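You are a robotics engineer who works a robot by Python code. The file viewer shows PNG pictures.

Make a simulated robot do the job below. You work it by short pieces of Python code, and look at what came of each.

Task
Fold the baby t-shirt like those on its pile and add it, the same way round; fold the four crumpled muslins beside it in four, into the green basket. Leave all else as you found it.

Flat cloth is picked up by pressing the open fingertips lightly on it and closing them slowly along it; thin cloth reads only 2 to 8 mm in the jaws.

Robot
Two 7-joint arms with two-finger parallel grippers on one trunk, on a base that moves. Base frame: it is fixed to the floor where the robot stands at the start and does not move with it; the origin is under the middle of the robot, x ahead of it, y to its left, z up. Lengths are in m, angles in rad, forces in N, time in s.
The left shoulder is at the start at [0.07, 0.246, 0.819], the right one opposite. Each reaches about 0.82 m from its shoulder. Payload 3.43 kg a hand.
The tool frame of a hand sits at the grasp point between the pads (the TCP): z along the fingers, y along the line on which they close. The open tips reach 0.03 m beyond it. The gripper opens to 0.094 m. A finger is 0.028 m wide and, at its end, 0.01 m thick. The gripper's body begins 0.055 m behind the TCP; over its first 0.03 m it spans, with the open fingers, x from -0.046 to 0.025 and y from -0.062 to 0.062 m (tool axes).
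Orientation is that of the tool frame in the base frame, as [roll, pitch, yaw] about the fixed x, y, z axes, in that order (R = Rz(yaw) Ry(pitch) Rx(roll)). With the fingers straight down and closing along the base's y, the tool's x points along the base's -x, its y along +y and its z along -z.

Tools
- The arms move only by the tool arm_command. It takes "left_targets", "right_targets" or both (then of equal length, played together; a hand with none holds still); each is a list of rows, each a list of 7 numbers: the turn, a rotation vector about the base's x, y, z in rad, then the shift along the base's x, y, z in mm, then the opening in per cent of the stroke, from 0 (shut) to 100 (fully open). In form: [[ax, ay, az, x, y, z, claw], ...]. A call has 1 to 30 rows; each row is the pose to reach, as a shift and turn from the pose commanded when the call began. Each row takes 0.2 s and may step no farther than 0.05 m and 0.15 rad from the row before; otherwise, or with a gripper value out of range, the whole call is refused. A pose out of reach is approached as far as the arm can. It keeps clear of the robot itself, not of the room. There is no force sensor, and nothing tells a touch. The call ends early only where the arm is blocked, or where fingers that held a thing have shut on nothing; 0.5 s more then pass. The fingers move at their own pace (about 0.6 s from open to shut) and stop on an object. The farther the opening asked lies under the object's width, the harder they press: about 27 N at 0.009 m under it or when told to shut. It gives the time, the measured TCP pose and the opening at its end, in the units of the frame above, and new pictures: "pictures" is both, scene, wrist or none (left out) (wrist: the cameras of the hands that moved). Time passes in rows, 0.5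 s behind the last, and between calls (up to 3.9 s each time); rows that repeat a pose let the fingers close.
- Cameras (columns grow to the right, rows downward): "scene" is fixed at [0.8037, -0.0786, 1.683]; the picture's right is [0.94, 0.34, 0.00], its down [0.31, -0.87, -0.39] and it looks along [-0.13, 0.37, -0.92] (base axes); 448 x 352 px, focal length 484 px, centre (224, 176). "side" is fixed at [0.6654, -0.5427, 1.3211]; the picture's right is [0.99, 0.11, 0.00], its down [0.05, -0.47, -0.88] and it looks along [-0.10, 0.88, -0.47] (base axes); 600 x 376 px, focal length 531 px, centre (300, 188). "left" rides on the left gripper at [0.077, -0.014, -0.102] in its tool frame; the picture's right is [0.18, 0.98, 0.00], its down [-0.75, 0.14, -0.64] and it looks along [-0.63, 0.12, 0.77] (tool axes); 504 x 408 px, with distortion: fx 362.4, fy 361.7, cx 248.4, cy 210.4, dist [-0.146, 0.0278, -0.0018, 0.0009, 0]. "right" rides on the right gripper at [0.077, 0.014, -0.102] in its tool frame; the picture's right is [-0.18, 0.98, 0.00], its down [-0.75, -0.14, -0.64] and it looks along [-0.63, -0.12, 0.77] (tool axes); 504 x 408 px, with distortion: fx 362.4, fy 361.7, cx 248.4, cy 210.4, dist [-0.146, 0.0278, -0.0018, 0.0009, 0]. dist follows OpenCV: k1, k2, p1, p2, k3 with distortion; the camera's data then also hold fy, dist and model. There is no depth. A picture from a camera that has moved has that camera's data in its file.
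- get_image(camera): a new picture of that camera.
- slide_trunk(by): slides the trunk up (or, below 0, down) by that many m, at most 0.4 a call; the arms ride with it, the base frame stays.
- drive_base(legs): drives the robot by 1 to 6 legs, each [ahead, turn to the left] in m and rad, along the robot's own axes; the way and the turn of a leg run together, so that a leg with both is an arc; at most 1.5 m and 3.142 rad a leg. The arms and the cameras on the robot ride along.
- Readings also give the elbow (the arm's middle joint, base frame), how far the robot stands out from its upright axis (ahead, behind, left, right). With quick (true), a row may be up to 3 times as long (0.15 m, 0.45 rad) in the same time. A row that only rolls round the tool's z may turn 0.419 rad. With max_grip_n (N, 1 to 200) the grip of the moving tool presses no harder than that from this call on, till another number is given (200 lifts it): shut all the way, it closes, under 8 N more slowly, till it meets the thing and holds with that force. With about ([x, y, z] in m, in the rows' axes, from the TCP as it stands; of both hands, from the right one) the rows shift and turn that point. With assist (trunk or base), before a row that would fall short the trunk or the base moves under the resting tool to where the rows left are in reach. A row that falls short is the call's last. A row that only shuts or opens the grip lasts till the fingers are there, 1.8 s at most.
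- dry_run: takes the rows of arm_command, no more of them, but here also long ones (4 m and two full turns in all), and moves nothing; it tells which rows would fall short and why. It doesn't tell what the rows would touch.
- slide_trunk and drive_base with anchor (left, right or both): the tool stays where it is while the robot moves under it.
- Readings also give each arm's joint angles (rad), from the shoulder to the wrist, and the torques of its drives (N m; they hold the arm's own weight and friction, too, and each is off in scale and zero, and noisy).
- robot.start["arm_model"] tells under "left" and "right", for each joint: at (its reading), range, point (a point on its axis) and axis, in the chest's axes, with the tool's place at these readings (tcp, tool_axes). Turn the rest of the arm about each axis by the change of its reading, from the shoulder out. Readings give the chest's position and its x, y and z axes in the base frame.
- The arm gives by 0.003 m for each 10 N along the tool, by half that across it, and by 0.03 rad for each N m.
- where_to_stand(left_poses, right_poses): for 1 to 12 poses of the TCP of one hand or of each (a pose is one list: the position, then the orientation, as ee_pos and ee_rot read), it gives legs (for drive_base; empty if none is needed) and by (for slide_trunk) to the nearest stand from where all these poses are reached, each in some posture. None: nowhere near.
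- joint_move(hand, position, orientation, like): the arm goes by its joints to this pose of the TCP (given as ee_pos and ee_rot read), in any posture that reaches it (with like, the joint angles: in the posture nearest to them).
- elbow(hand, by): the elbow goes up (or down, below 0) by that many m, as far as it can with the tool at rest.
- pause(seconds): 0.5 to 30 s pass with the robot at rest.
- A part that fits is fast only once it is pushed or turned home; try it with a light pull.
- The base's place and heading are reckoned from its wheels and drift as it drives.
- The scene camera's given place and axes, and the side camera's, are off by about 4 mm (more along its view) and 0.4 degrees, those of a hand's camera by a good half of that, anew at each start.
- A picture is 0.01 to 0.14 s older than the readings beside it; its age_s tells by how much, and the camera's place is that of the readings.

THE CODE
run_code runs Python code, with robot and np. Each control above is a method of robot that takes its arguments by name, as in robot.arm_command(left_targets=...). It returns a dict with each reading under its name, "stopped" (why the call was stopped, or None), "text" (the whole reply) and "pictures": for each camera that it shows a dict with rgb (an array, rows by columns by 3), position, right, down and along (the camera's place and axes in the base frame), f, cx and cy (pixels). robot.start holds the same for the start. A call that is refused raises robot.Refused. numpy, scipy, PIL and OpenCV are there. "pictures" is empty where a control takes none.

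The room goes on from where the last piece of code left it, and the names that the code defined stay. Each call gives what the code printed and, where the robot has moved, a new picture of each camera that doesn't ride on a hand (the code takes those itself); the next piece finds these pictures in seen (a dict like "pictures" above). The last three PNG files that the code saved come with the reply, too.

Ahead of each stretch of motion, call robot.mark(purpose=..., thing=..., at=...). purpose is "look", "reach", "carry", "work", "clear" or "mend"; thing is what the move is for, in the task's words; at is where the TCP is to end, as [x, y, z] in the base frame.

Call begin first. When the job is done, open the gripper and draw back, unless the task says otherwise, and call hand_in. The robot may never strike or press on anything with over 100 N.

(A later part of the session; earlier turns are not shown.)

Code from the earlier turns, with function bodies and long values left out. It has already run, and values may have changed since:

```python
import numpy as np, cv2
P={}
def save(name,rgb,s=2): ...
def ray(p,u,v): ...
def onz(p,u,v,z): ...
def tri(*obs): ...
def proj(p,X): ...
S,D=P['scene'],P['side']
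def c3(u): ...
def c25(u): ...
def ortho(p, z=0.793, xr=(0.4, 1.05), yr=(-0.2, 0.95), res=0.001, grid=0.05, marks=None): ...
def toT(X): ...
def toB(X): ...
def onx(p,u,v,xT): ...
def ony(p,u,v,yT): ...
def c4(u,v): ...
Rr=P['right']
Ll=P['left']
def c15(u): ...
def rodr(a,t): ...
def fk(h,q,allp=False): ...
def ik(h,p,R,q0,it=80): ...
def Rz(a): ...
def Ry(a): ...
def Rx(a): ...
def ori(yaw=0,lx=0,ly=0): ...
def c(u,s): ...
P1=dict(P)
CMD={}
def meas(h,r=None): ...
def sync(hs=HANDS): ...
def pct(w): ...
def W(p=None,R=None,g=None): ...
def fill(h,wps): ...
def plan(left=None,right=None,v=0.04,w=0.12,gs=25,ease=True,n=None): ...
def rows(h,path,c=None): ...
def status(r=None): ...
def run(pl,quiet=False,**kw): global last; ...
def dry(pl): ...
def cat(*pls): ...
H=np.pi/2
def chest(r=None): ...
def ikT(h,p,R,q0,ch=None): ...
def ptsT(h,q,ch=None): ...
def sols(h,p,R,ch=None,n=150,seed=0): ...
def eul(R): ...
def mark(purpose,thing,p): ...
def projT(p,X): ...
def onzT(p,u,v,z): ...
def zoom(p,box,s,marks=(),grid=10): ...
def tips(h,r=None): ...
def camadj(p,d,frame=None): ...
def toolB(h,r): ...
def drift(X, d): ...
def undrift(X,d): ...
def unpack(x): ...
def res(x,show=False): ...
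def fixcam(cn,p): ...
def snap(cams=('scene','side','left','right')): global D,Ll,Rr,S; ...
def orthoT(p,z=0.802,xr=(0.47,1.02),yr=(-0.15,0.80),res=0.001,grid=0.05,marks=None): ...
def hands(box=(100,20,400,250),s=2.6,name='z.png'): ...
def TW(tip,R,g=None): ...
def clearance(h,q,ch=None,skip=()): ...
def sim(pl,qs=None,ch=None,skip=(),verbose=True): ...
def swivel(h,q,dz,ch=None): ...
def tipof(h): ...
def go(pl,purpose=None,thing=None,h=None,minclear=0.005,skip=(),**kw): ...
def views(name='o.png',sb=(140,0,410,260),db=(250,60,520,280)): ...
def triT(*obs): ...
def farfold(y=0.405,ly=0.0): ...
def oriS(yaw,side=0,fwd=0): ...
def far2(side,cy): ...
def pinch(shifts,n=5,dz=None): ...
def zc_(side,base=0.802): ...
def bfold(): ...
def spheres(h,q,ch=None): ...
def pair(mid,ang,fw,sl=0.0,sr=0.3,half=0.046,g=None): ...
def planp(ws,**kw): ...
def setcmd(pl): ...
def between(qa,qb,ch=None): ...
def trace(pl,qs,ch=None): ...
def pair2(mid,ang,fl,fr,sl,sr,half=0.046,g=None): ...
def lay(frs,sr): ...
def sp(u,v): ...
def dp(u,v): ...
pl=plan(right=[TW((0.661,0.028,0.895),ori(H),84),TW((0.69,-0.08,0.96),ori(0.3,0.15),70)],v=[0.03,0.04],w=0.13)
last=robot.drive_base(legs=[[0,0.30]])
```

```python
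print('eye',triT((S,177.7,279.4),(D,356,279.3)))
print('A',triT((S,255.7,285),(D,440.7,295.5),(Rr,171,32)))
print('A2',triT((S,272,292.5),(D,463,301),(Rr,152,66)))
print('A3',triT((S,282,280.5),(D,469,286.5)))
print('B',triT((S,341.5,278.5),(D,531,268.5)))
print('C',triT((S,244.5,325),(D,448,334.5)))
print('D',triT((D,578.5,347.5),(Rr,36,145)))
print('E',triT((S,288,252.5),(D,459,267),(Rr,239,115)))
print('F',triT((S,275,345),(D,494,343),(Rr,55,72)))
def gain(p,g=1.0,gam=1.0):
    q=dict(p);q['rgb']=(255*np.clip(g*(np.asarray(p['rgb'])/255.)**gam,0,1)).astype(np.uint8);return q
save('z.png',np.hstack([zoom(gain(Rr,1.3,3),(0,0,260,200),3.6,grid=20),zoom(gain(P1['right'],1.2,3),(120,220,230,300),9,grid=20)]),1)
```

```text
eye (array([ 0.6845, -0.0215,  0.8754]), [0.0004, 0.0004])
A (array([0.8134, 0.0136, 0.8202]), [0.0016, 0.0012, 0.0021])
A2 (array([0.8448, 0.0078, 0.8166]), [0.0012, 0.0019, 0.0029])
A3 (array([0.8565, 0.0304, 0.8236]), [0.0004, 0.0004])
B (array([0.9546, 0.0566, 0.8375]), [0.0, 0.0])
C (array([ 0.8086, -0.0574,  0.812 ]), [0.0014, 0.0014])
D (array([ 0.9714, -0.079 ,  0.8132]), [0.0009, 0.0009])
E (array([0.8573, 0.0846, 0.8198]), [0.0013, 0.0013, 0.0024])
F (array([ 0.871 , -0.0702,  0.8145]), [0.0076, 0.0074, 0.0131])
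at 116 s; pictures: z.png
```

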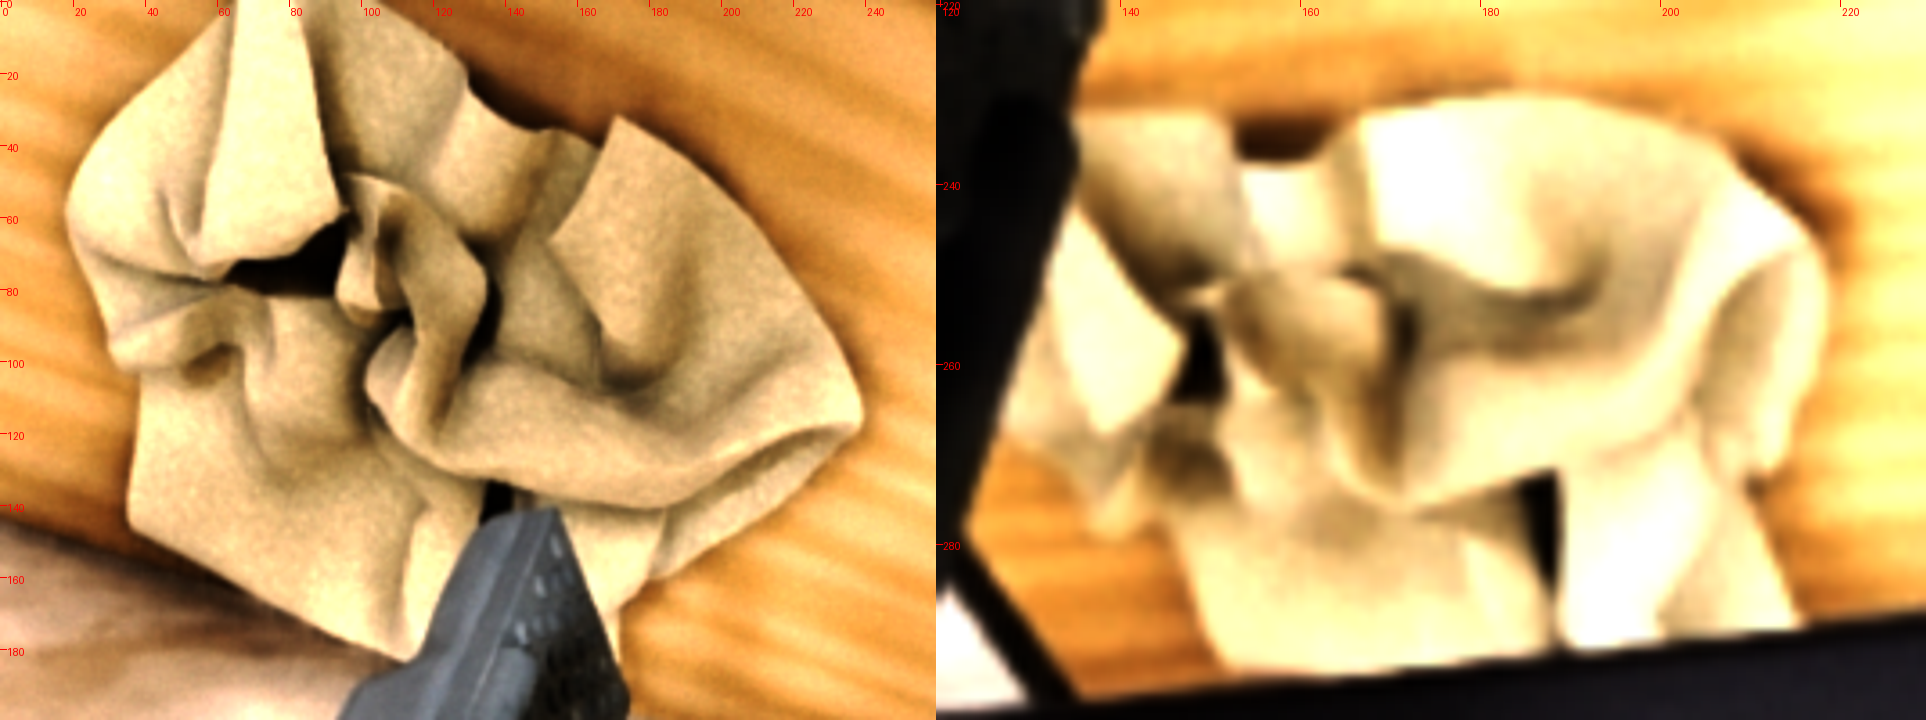

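```python
print('ridge',triT((S,297,272),(D,483,274),(Rr,195,132)),triT((S,290,258),(D,468,267),(Rr,225,116)))
mark('reach','beige muslin',(0.867,0.066,0.838))
last=robot.slide_trunk(by=0.10,anchor='both');sync();status()
Rg=oriS(H+0.42,0.0)
pl=plan(right=[TW((0.845,0.066,0.885),ori(H,0.15),45),TW((0.866,0.064,0.845),ori(H+0.42,0.08),42)],v=0.035,w=0.13)
go(pl)
snap();hands((0,0,504,300),1.55);views(sb=(200,170,360,352),db=(400,190,600,376))
```

```text
ridge (array([0.8812, 0.0533, 0.8303]), [0.0041, 0.0019, 0.0042]) (array([0.8634, 0.0739, 0.8258]), [0.0019, 0.0033, 0.0021])
left T [0.588  0.4159 0.9879] err mm [0. 0. 0.] rot err 0.0 w 0.0374 q [ 2.54  0.78  1.09  2.46 -0.79 -1.36  1.38] elb [0.47 0.75 1.26]
right T [0.7836 0.0637 0.989 ] err mm [0. 0. 0.] rot err 0.0 w 0.0662 q [ 2.78  0.26  0.13  1.81 -0.06 -1.01 -0.12] elb [ 0.46 -0.    1.33]
chest [0.263 0.314 1.079] t 118.0 stopped None
right end q [ 2.21  0.43  0.46  1.42 -0.48 -1.12 -1.25] max ik err 0.0002 elbow [ 0.57 -0.04  1.22] clear (0.034, 'rail', 'wrist', 11)
left T [0.5882 0.4159 0.9886] err mm [ 0.2 -0.   0.7] rot err 0.001 w 0.0374 q [ 2.54  0.78  1.09  2.46 -0.79 -1.36  1.38] elb [0.47 0.75 1.26]
right T [0.8639 0.0641 0.8754] err mm [0.3 0.1 0.5] rot err 0.006 w 0.039 q [ 2.22  0.42  0.44  1.42 -0.46 -1.11 -1.27] elb [ 0.57 -0.03  1.22]
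chest [0.263 0.314 1.079] t 121.2 stopped None
at 121 s; pictures: scene, side, z.png, o.png
```

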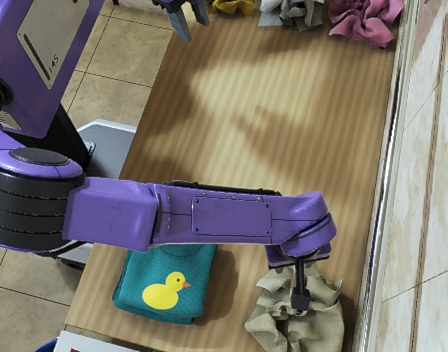

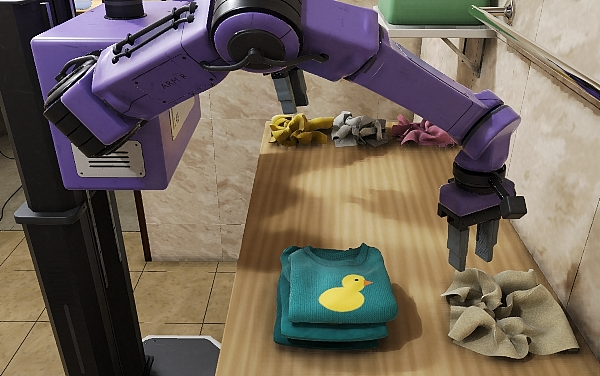

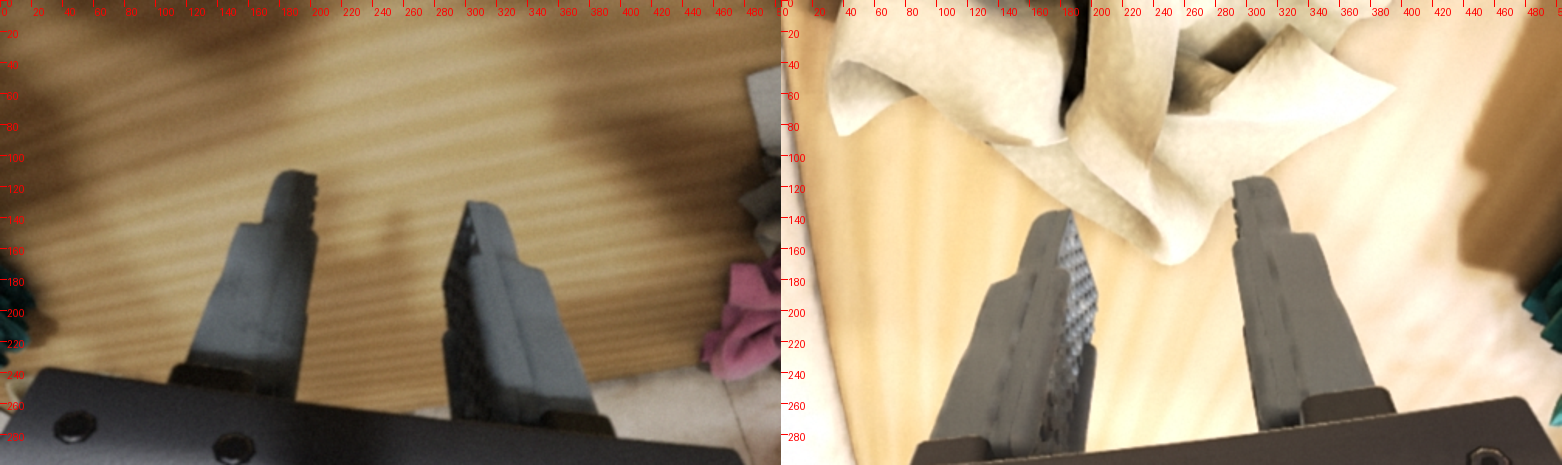

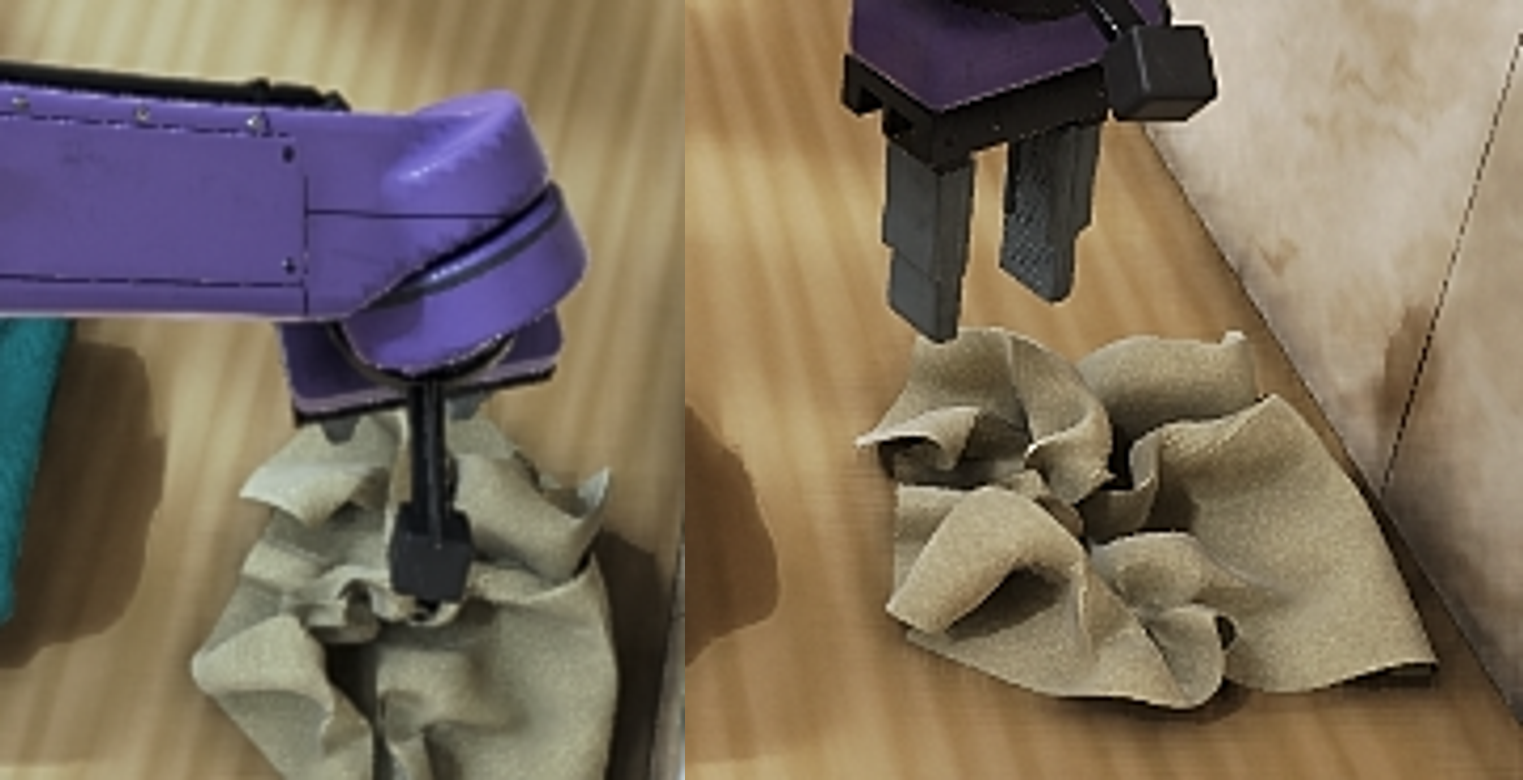

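```python
Rg=ori(H+0.42,0.08)
pl=plan(right=[TW((0.866,0.067,0.811),Rg,40),TW((0.866,0.067,0.810),Rg,20),TW((0.866,0.067,0.810),Rg,0)],v=0.02,gs=12)
go(pl,'reach','beige muslin')
pl=plan(right=[TW((0.85,0.08,0.87),ori(H+0.35,0.2)),TW((0.81,0.13,1.0),ori(H+0.15,0.45)),TW((0.77,0.22,1.17),ori(H,0.7))],v=0.035)
go(pl,'work','beige muslin')
snap();hands((0,0,504,300),1.55);views(sb=(150,0,400,300),db=(280,0,560,300))
```

```text
right end q [ 2.15  0.4   0.44  1.41 -0.5  -1.03 -1.28] max ik err 0.0002 elbow [ 0.58 -0.03  1.2 ] clear (0.049, 'rail', 'wrist', 0)
left T [0.588  0.4159 0.9887] err mm [0.  0.  0.8] rot err 0.001 w 0.0374 q [ 2.54  0.78  1.09  2.46 -0.79 -1.37  1.38] elb [0.47 0.75 1.26]
right T [0.8631 0.0665 0.8407] err mm [-0.5 -0.5  0.8] rot err 0.003 w 0.0022 q [ 2.15  0.4   0.44  1.41 -0.5  -1.03 -1.28] elb [ 0.58 -0.03  1.2 ]
chest [0.263 0.314 1.079] t 123.2 stopped None
right end q [ 2.94  0.45  0.85  1.87 -0.7  -1.29 -0.13] max ik err 0.0001 elbow [ 0.41 -0.04  1.34] clear (0.055, 'rail', 'wrist', 0)
left T [0.5881 0.4161 0.9887] err mm [0.1 0.2 0.8] rot err 0.001 w 0.0374 q [ 2.54  0.78  1.09  2.46 -0.8  -1.36  1.38] elb [0.47 0.75 1.26]
right T [0.7501 0.2203 1.1936] err mm [-0.5  0.3  0.7] rot err 0.005 w 0.0022 q [ 2.94  0.45  0.85  1.87 -0.7  -1.29 -0.13] elb [ 0.41 -0.04  1.34]
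chest [0.263 0.314 1.08 ] t 126.3 stopped None
at 126 s; pictures: scene, side, z.png, o.png
```

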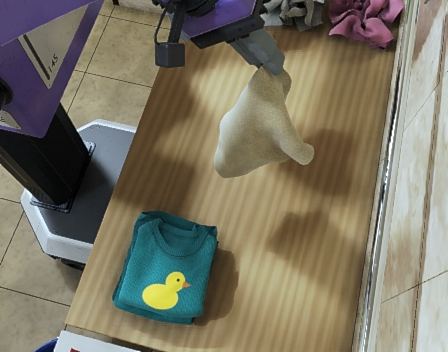

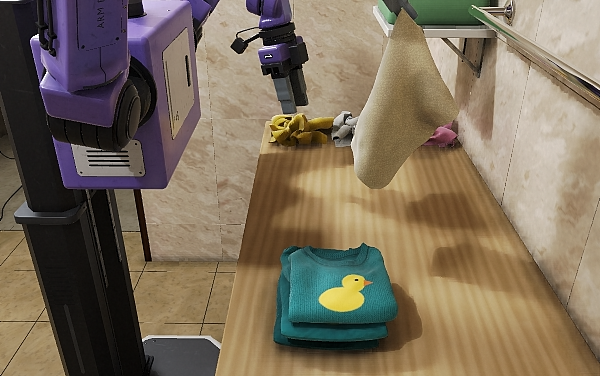

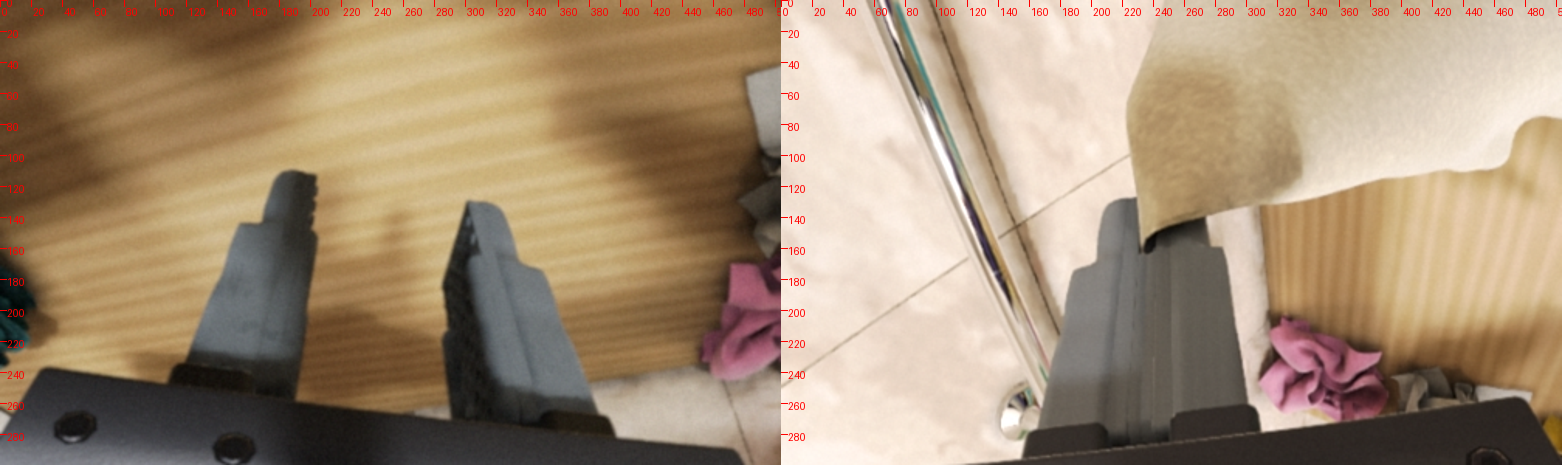

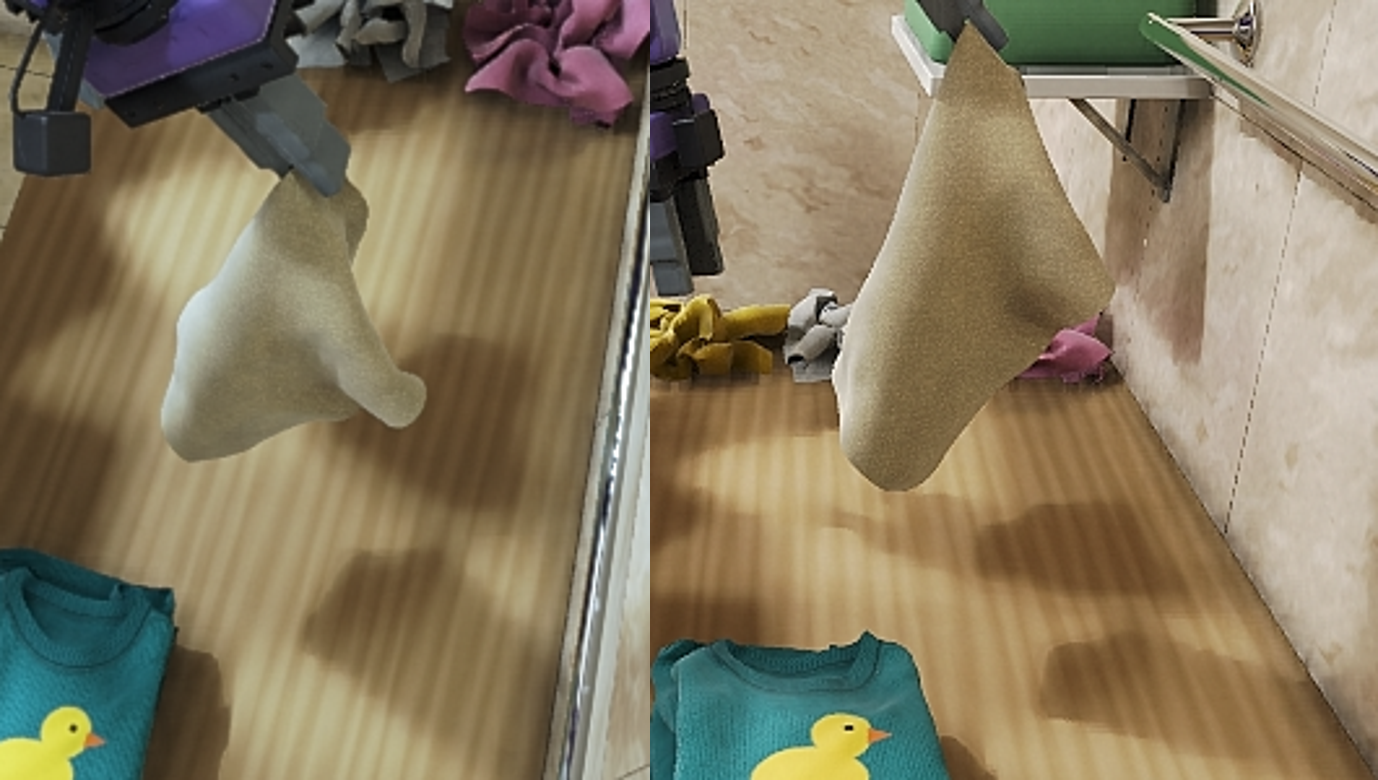

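```python
pl=plan(left=[TW((0.60,0.53,1.0),ori(-H,0.1,-0.15)),TW((0.61,0.62,1.03),ori(-H,0.1,-0.2)),TW((0.62,0.62,1.02),ori(-H,0.1,-0.2)),TW((0.64,0.58,1.0),ori(-H,0.1,-0.2)),TW((0.66,0.53,0.98),ori(-H,0.15,-0.2))],
        right=[TW((0.76,0.33,1.16),ori(H,0.6,0.2)),TW((0.745,0.44,1.10),ori(H,0.5,0.4)),TW((0.745,0.41,1.0),ori(H,0.4,0.45)),TW((0.755,0.28,0.89),ori(H,0.25,0.5)),TW((0.77,0.15,0.835),ori(H,0.1,0.6))],v=0.035)
go(pl,'work','beige muslin',h='right')
snap();hands((0,0,504,300),1.55);views(sb=(150,20,400,270),db=(280,100,520,300))
```

```text
left end q [ 2.36  1.26  1.12  2.28 -0.69 -1.7  -0.09] max ik err 0.0002 elbow [0.42 0.83 1.15] clear (0.069, 'shelf', 'body', 27)
right end q [ 2.05  1.    0.81  1.86 -0.65 -0.87 -0.93] max ik err 0.0002 elbow [ 0.5  -0.16  1.14] clear (0.041, 'pile', 'body', 27)
between arms (0.154, 'box', 'body', 13)
left T [0.6551 0.536  1.0096] err mm [-0.4  0.   0.5] rot err 0.005 w 0.0374 q [ 2.36  1.26  1.12  2.27 -0.69 -1.7  -0.08] elb [0.42 0.83 1.15]
right T [0.7665 0.1327 0.8602] err mm [-0.7 -0.4  0.6] rot err 0.004 w 0.0022 q [ 2.    1.04  0.88  1.87 -0.7  -0.9  -0.88] elb [ 0.5  -0.17  1.13]
chest [0.263 0.315 1.08 ] t 135.4 stopped None
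at 135 s; pictures: scene, side, z.png, o.png
```

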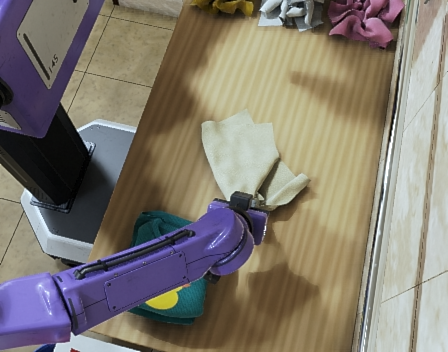

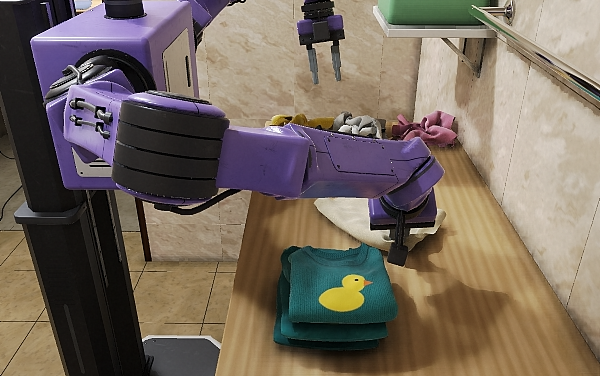

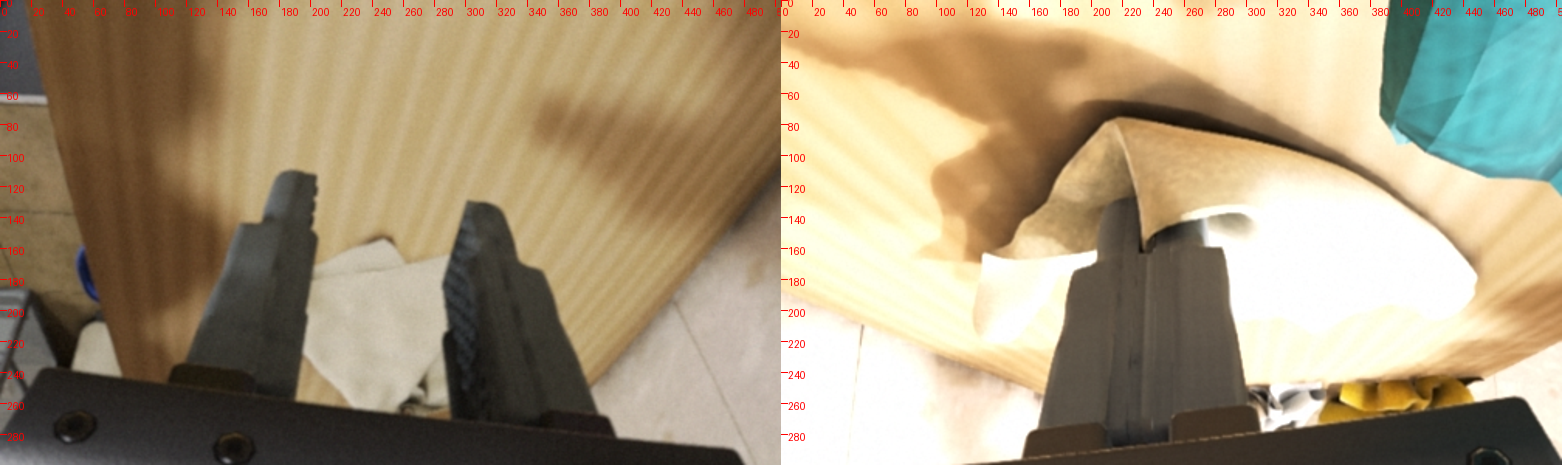

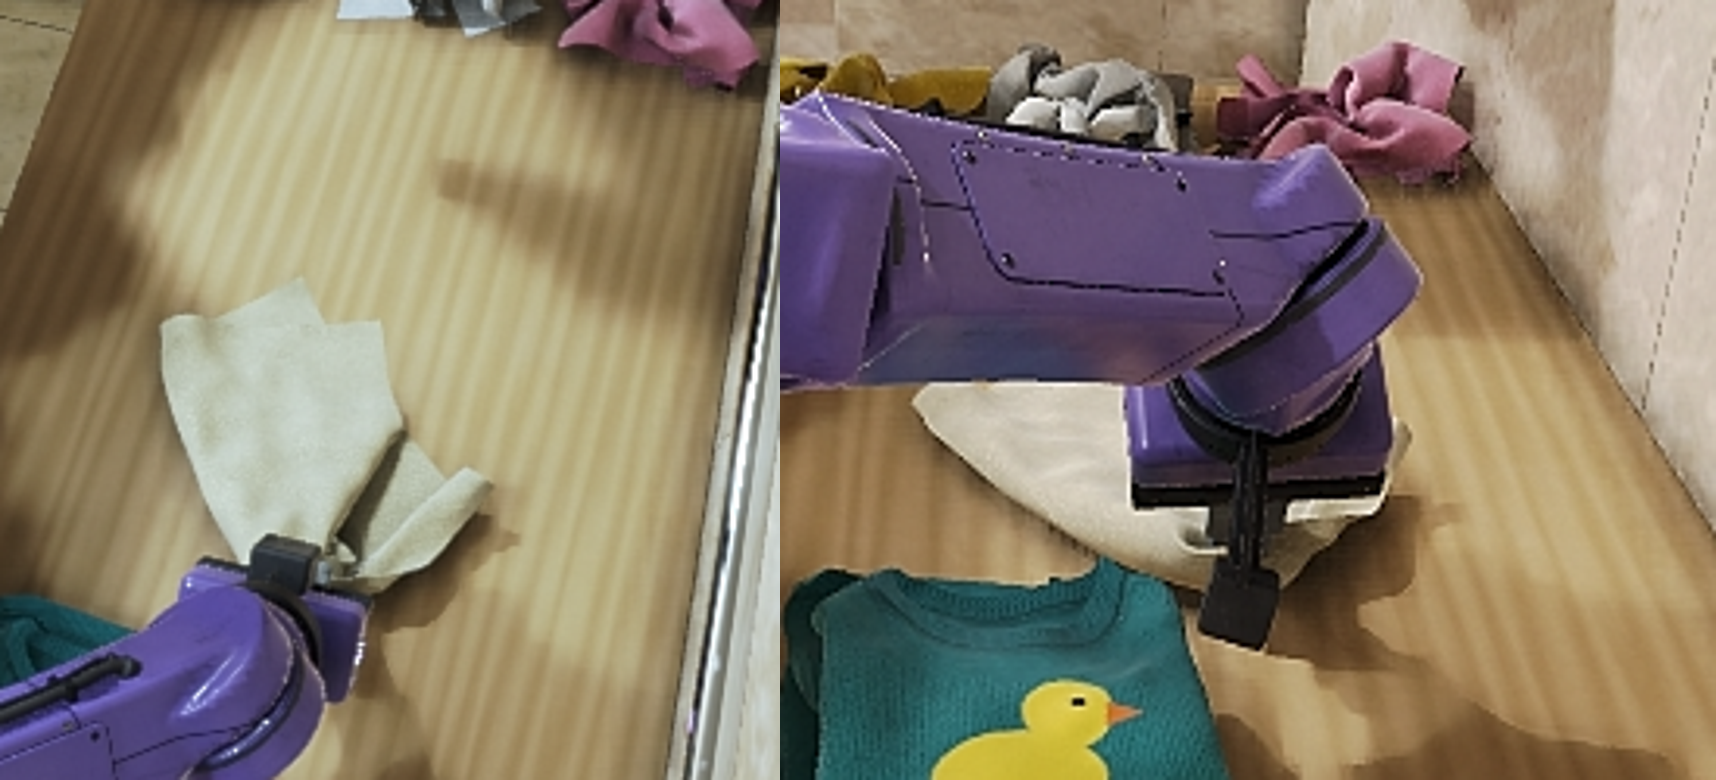

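```python
save('o.png',np.hstack([orthoT(gain(S,1.1,1.5),0.803,(0.60,0.92),(0.10,0.44),0.0004,0.02),orthoT(gain(Ll,1.3,1.5),0.803,(0.60,0.92),(0.10,0.44),0.0004,0.02)]),1)
```

```text
at 135 s; pictures: o.png
```

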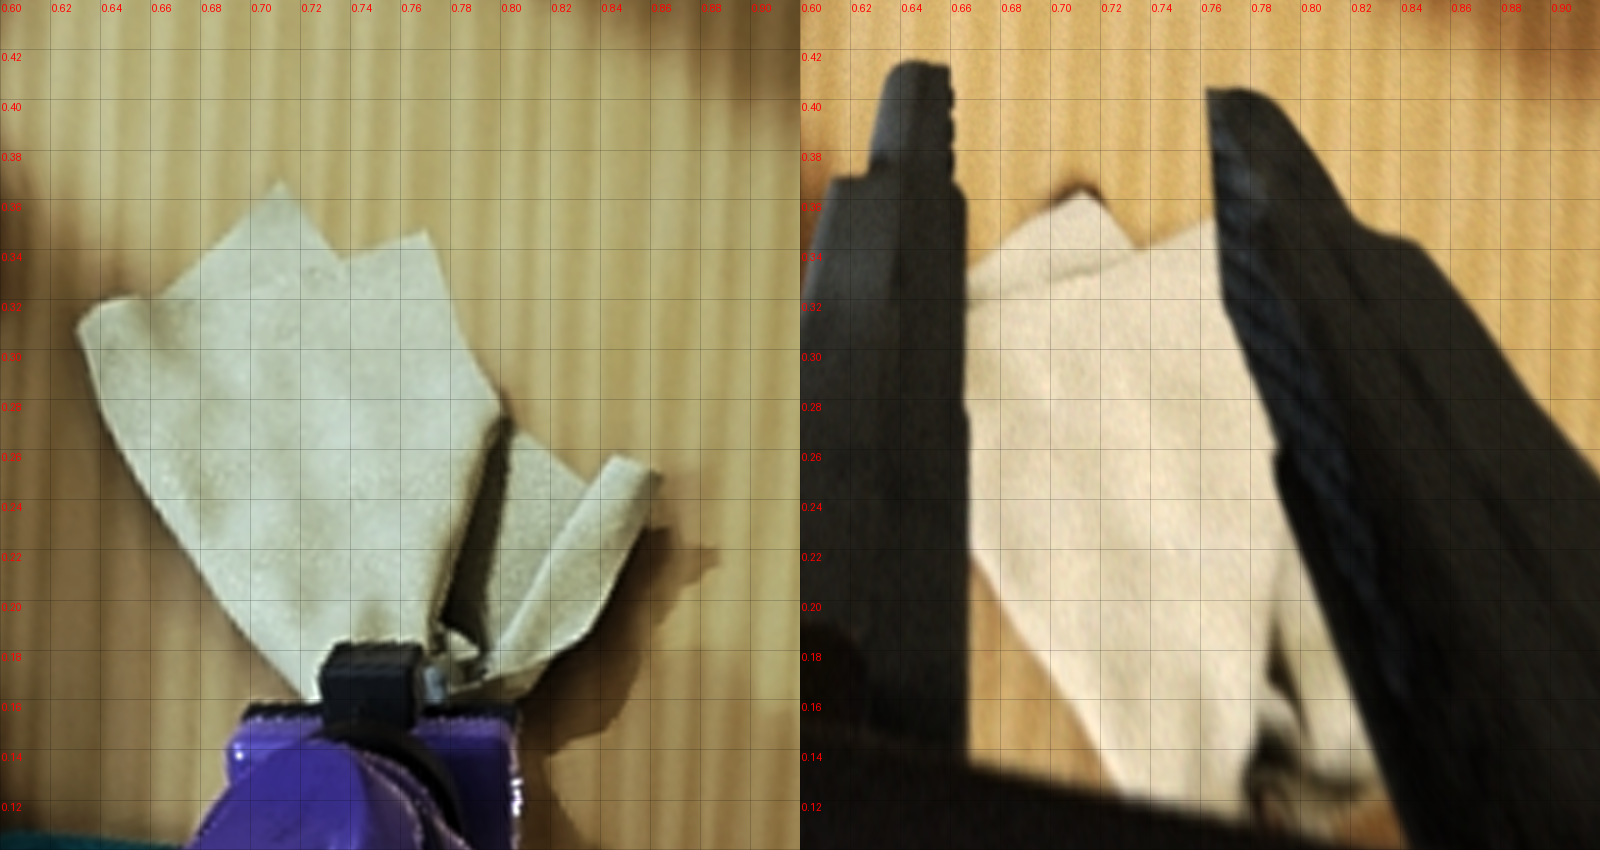

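```python
def unit(v): v=np.array(v,float);return v/np.linalg.norm(v)
def cgrasp(h,K,e_held,e_other,w=0.024,inset=0.004):
    """diagonal pinch at corner K; camera on the side away from the held edge"""
    eh=unit(list(e_held)+[0]);eo=unit(list(e_other)+[0]);d=unit(eh+eo);p=unit(eh-eo)
    yaw=np.arctan2(p[1],p[0])
    mid=-2.0 if h=='left' else 2.0
    yaw=(yaw-mid+np.pi)%(2*np.pi)+mid-np.pi
    return np.array([K[0],K[1],0])+d*(inset+w/2),d,yaw
def Z(z): return np.array([0,0,z])
gR,dR,yR=cgrasp('right',(0.771,0.350),(-0.97,-0.25),(0.27,-0.96));gL,dL,yL=cgrasp('left',(0.712,0.365),(-0.82,-0.57),(0.62,-0.78))
print(gR,dR,np.degrees(yR),gL,dL,np.degrees(yL))
t=tipof('right');R_=CMD['right'][1]
pl=plan(left=[W(),TW((0.65,0.53,0.97),ori(-H-0.3,0.15,-0.25),30),TW((0.65,0.53,0.95),ori(-H-0.7,0.15,-0.3),26),TW((0.65,0.53,0.94),ori(-H-1.0,0.15,-0.3),26)],
        right=[TW(t+[0,-0.003,0.004],R_,30),TW((0.775,0.17,0.89),ori(H+0.2,0.1,0.4),30),TW(gR+[0,-0.02,0.86],ori(yR-0.1,0,0.08),26),TW(gR+Z(0.815),ori(yR),25.5)],v=[0.02,0.035,0.04,0.025],w=0.13,gs=18)
go(pl,'reach','beige muslin',h='right')
snap();hands((0,0,504,300),1.55)
save('o.png',np.hstack([orthoT(gain(S,1.1,1.5),0.803,(0.60,0.92),(0.10,0.44),0.0005,0.02),orthoT(gain(Rr,1.0,2.5),0.802,(0.67,0.83),(0.24,0.41),0.00025,0.02,marks=tips('right'))]),1)
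```

```text
[0.76301948 0.33613236 0.        ] [-0.49878225 -0.86672733  0.        ] 150.08053304005435 [0.7096743  0.34916993 0.        ] [-0.145356   -0.98937942  0.        ] -188.3578949994719
left end q [ 2.2   1.4   1.17  2.35 -0.82 -1.58 -1.18] max ik err 0.0002 elbow [0.39 0.84 1.11] clear (0.065, 'shelf', 'cam', 14)
right end q [ 1.91  0.12  1.02  1.46 -0.76 -1.35 -1.08] max ik err 0.0 elbow [0.61 0.06 1.16] clear (0.042, 'pile', 'body', 0)
between arms (0.134, 'body', 'wrist', 14)
left T [0.6451 0.5388 0.9696] err mm [-0.5 -0.   1.3] rot err 0.005 w 0.025 q [ 2.22  1.4   1.14  2.35 -0.82 -1.58 -1.18] elb [0.39 0.84 1.12]
right T [0.7628 0.3364 0.8457] err mm [-0.2  0.2  0.7] rot err 0.004 w 0.0253 q [ 1.9   0.13  1.04  1.46 -0.77 -1.36 -1.07] elb [0.62 0.06 1.16]
chest [0.263 0.314 1.08 ] t 139.3 stopped None
at 139 s; pictures: scene, side, z.png, o.png
```

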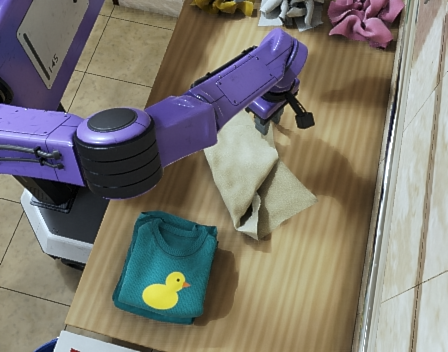

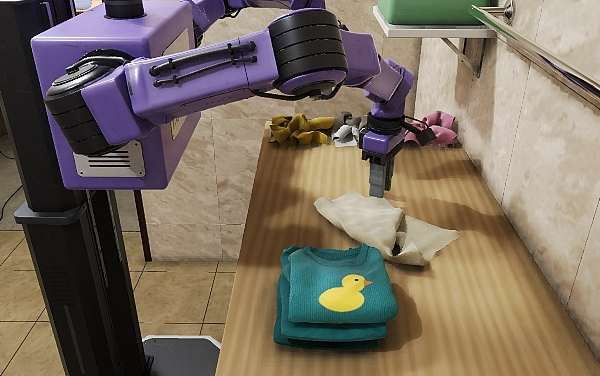

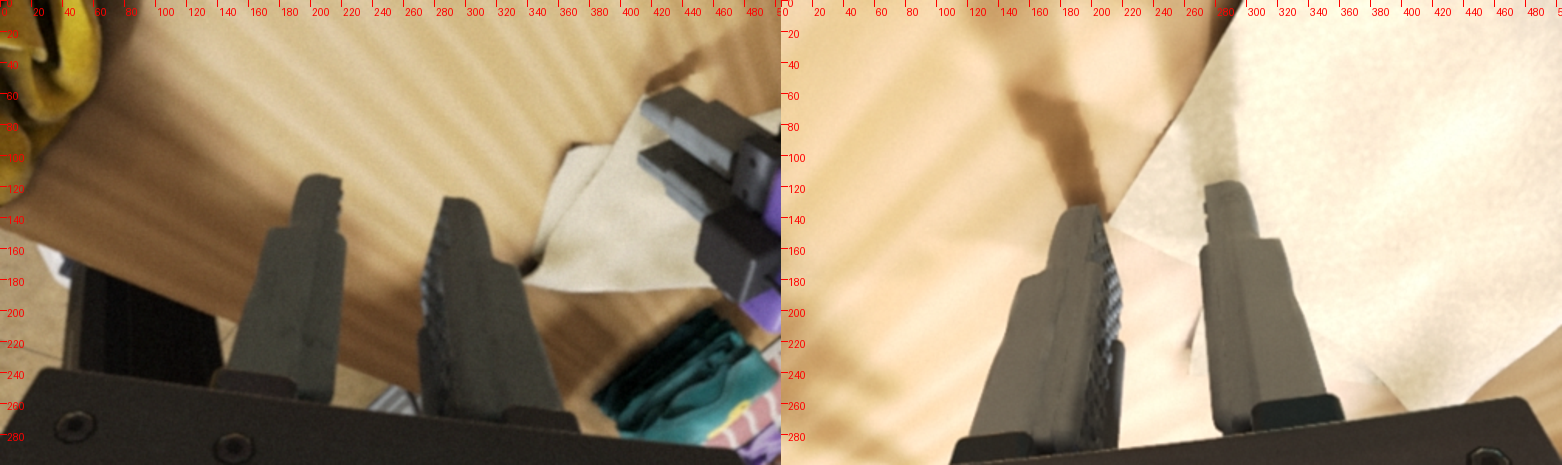

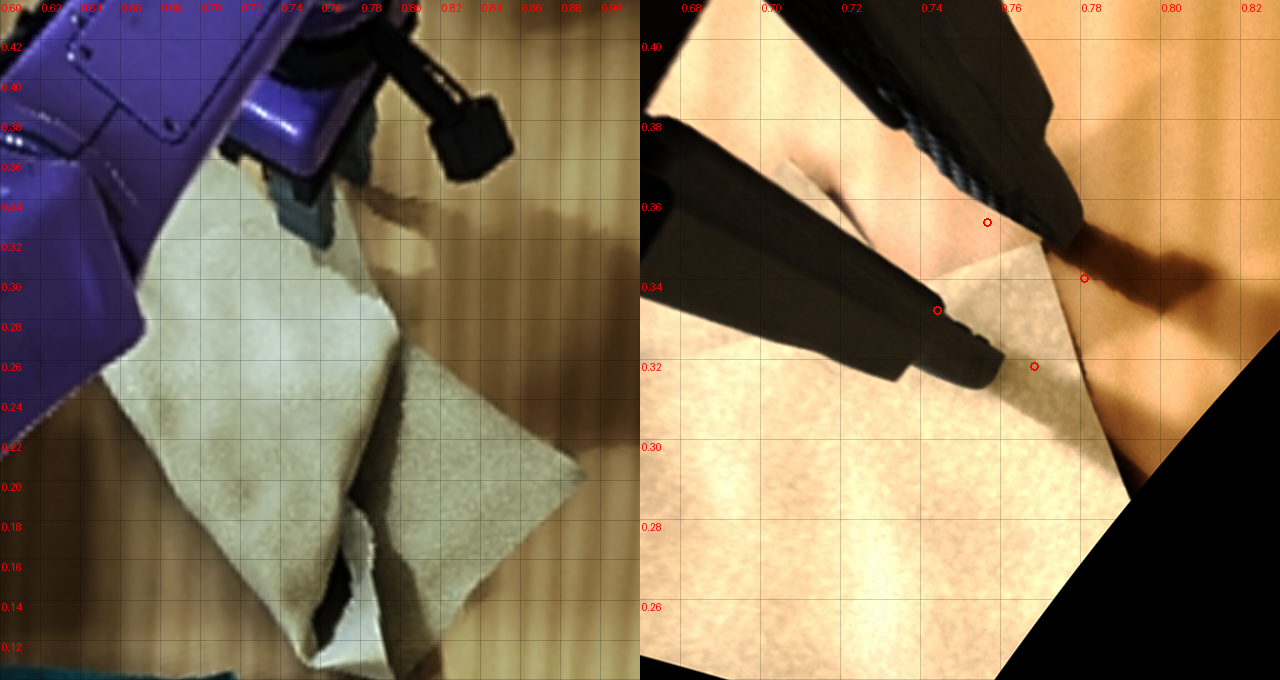

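```python
def press_pinch(specs,thing,z=0.7998,n=4,frac=0.38):
    """specs: hand -> (centre xy0, inward d, R). press, then close with the inner finger nearly still"""
    pl=plan(**{h:[TW(g+Z(z+0.014*abs(R[2,0])),R)] for h,(g,d,R) in specs.items()},v=0.006,ease=False)
    keep=dict(CMD);setcmd(pl)
    p2=pinch({h:d*frac*CMD[h][2]*0.00094 for h,(g,d,R) in specs.items()},n=n)
    CMD.update(keep)
    return go(cat(pl,p2),'reach',thing)
press_pinch({'right':(gR+0.002*dR,dR,ori(yR))},'beige muslin')
snap();hands()
```

```text
right end q [ 1.89  0.15  1.02  1.5  -0.81 -1.32 -1.07] max ik err 0.0001 elbow [0.62 0.05 1.16] clear (0.083, 'table', 'body', 2)
left T [0.6449 0.5391 0.9696] err mm [-0.7  0.3  1.3] rot err 0.003 w 0.025 q [ 2.22  1.4   1.14  2.35 -0.82 -1.58 -1.19] elb [0.39 0.84 1.12]
right T [0.7569 0.3268 0.8324] err mm [-0.6  0.3  2.6] rot err 0.004 w 0.0 q [ 1.9   0.15  1.02  1.5  -0.8  -1.32 -1.07] elb [0.62 0.05 1.16]
chest [0.262 0.315 1.08 ] t 141.6 stopped None
at 142 s; pictures: scene, side, z.png
```

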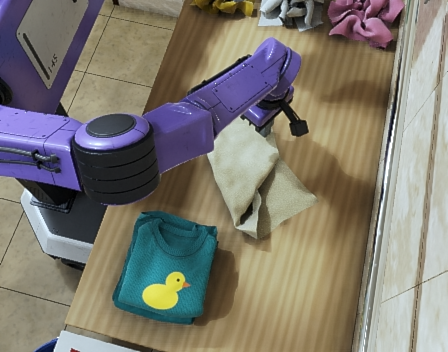

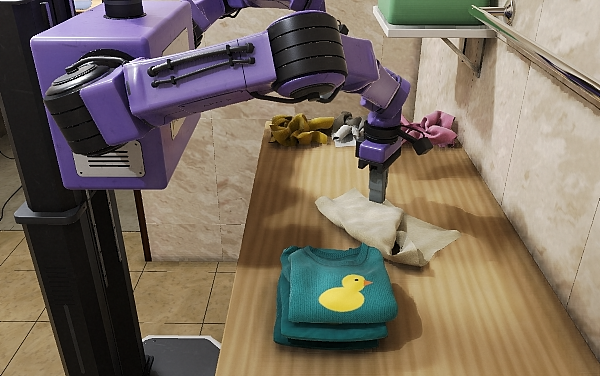

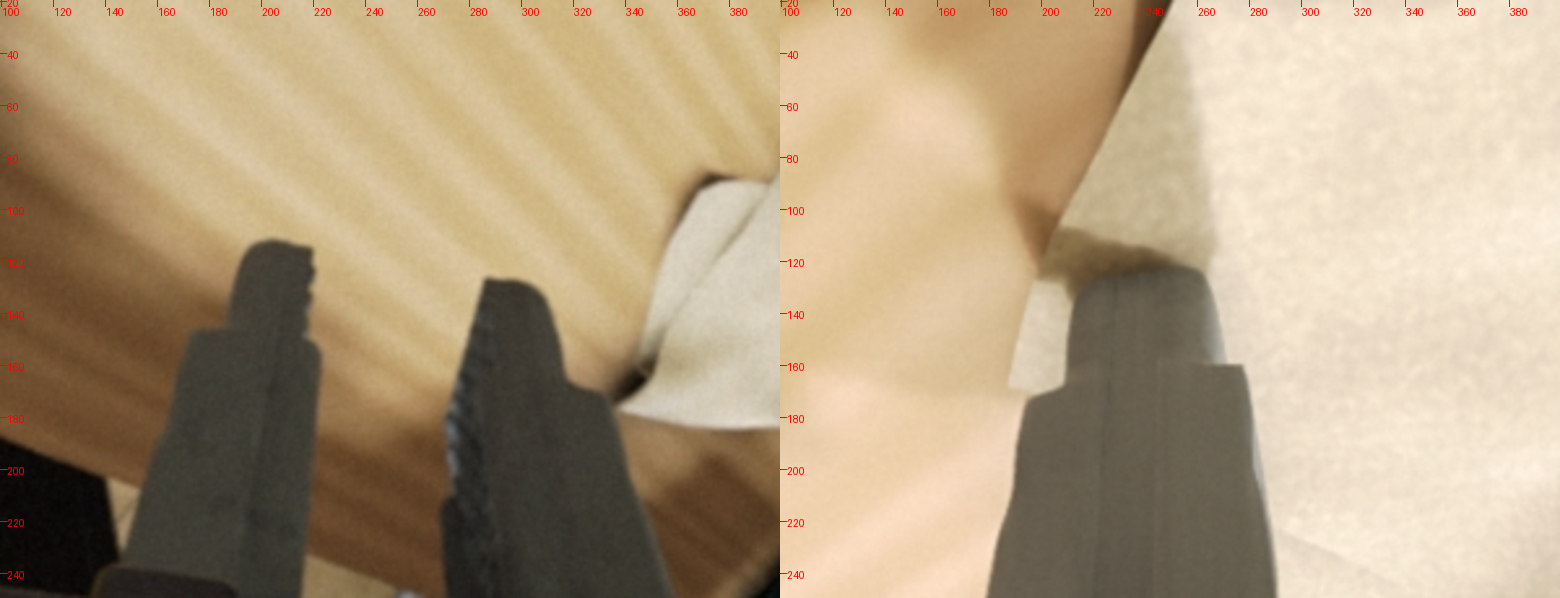

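```python
K2=np.array([0.7705,0.3495,0]);dR=unit((-0.66,-0.75,0));yR=np.arctan2(0.66,-0.75);print(np.degrees(yR))
gR=K2+dR*(0.003+0.0105)
pl=plan(right=[TW(tipof('right')+Z(0.008),g=8),TW(gR+Z(0.808),ori(yR),22.5)],v=0.01,gs=12)
go(pl,'mend','beige muslin')
press_pinch({'right':(gR,dR,ori(yR))},'beige muslin',z=0.7992,frac=0.0)
snap();hands()
```

```text
138.65222278030635
Traceback (most recent call last):
  File "code74", line 4, in <module>
    pl=plan(right=[TW(tipof('right')+Z(0.008),g=8),TW(gR+Z(0.808),ori(yR),22.5)],v=0.01,gs=12)
                   ~~^^^^^^^^^^^^^^^^^^^^^^^^^^^^^
TypeError: TW() missing 1 required positional argument: 'R'
at 142 s; pictures: none, as the robot has not moved
```

```python
pl=plan(right=[TW(tipof('right')+Z(0.008),CMD['right'][1],8),TW(gR+Z(0.808),ori(yR),22.5)],v=0.01,gs=12)
go(pl,'mend','beige muslin')
press_pinch({'right':(gR,dR,ori(yR))},'beige muslin',z=0.7992,frac=0.0)
snap();hands()
```

```text
right end q [ 1.92  0.09  0.99  1.45 -0.75 -1.31 -0.9 ] max ik err 0.0002 elbow [0.61 0.07 1.16] clear (0.091, 'table', 'body', 0)
left T [0.6454 0.5391 0.9695] err mm [-0.2  0.3  1.2] rot err 0.003 w 0.025 q [ 2.22  1.4   1.14  2.35 -0.82 -1.58 -1.19] elb [0.39 0.84 1.12]
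right T [0.7614 0.3394 0.839 ] err mm [-0.2  0.   1. ] rot err 0.004 w 0.0211 q [ 1.93  0.09  0.99  1.45 -0.73 -1.31 -0.9 ] elb [0.61 0.07 1.17]
chest [0.263 0.315 1.08 ] t 142.7 stopped None
right end q [ 1.91  0.08  0.98  1.44 -0.75 -1.29 -0.9 ] max ik err 0.0 elbow [0.62 0.07 1.16] clear (0.082, 'table', 'body', 1)
left T [0.6448 0.5389 0.9696] err mm [-0.7  0.1  1.3] rot err 0.003 w 0.025 q [ 2.22  1.4   1.14  2.35 -0.82 -1.58 -1.19] elb [0.39 0.84 1.12]
right T [0.7608 0.3398 0.8322] err mm [-0.8  0.4  3. ] rot err 0.006 w 0.0 q [ 1.92  0.08  0.98  1.44 -0.74 -1.3  -0.91] elb [0.61 0.07 1.16]
chest [0.262 0.314 1.08 ] t 144.3 stopped None
at 144 s; pictures: scene, side, z.png
```

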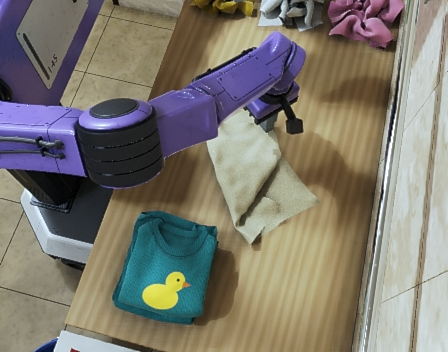

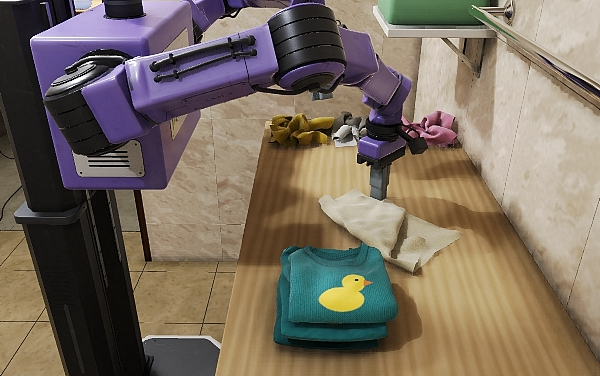

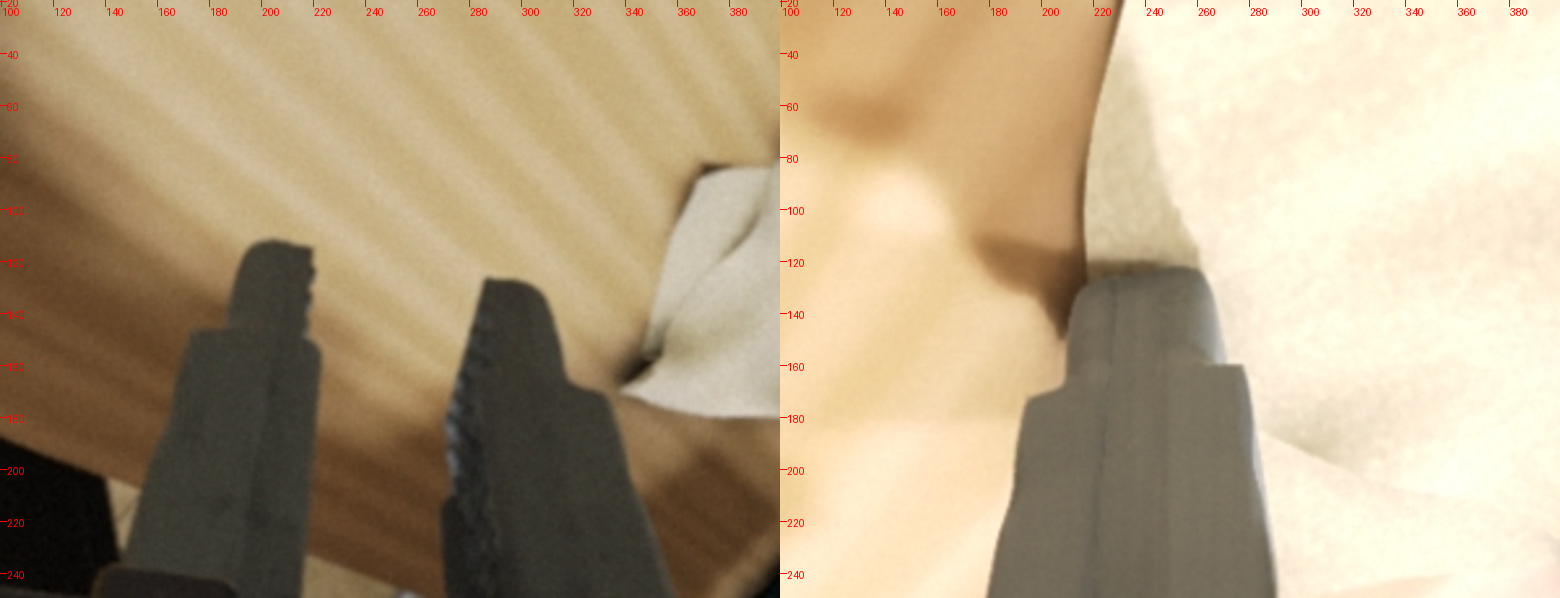

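```python
dR=unit((-0.5,-0.867,0));yR=np.radians(150)
pl=plan(right=[TW(tipof('right')+Z(0.008),CMD['right'][1],6),TW(K2+[0.005,0.005,0]+dR*0.031+Z(0.815),ori(yR),39)],v=0.01,gs=14)
go(pl,'mend','beige muslin')
snap()
save('o.png',np.hstack([orthoT(gain(S,1.1,1.5),0.803,(0.60,0.92),(0.10,0.44),0.0005,0.02),orthoT(gain(Rr,1.0,2.5),0.802,(0.67,0.83),(0.24,0.41),0.00025,0.02,marks=tips('right')),orthoT(gain(Ll,1.3,1.5),0.802,(0.67,0.83),(0.24,0.41),0.00025,0.02)]),1)
```

```text
right end q [ 1.92  0.14  1.02  1.49 -0.77 -1.34 -1.08] max ik err 0.0001 elbow [0.61 0.06 1.17] clear (0.09, 'table', 'body', 0)
left T [0.6452 0.5389 0.9695] err mm [-0.3  0.1  1.2] rot err 0.003 w 0.025 q [ 2.22  1.4   1.14  2.35 -0.82 -1.57 -1.19] elb [0.39 0.84 1.12]
right T [0.7598 0.3279 0.8463] err mm [-0.2  0.3  1.3] rot err 0.006 w 0.0368 q [ 1.92  0.15  1.03  1.49 -0.77 -1.35 -1.07] elb [0.61 0.05 1.16]
chest [0.263 0.314 1.08 ] t 145.6 stopped None
at 146 s; pictures: scene, side, o.png
```

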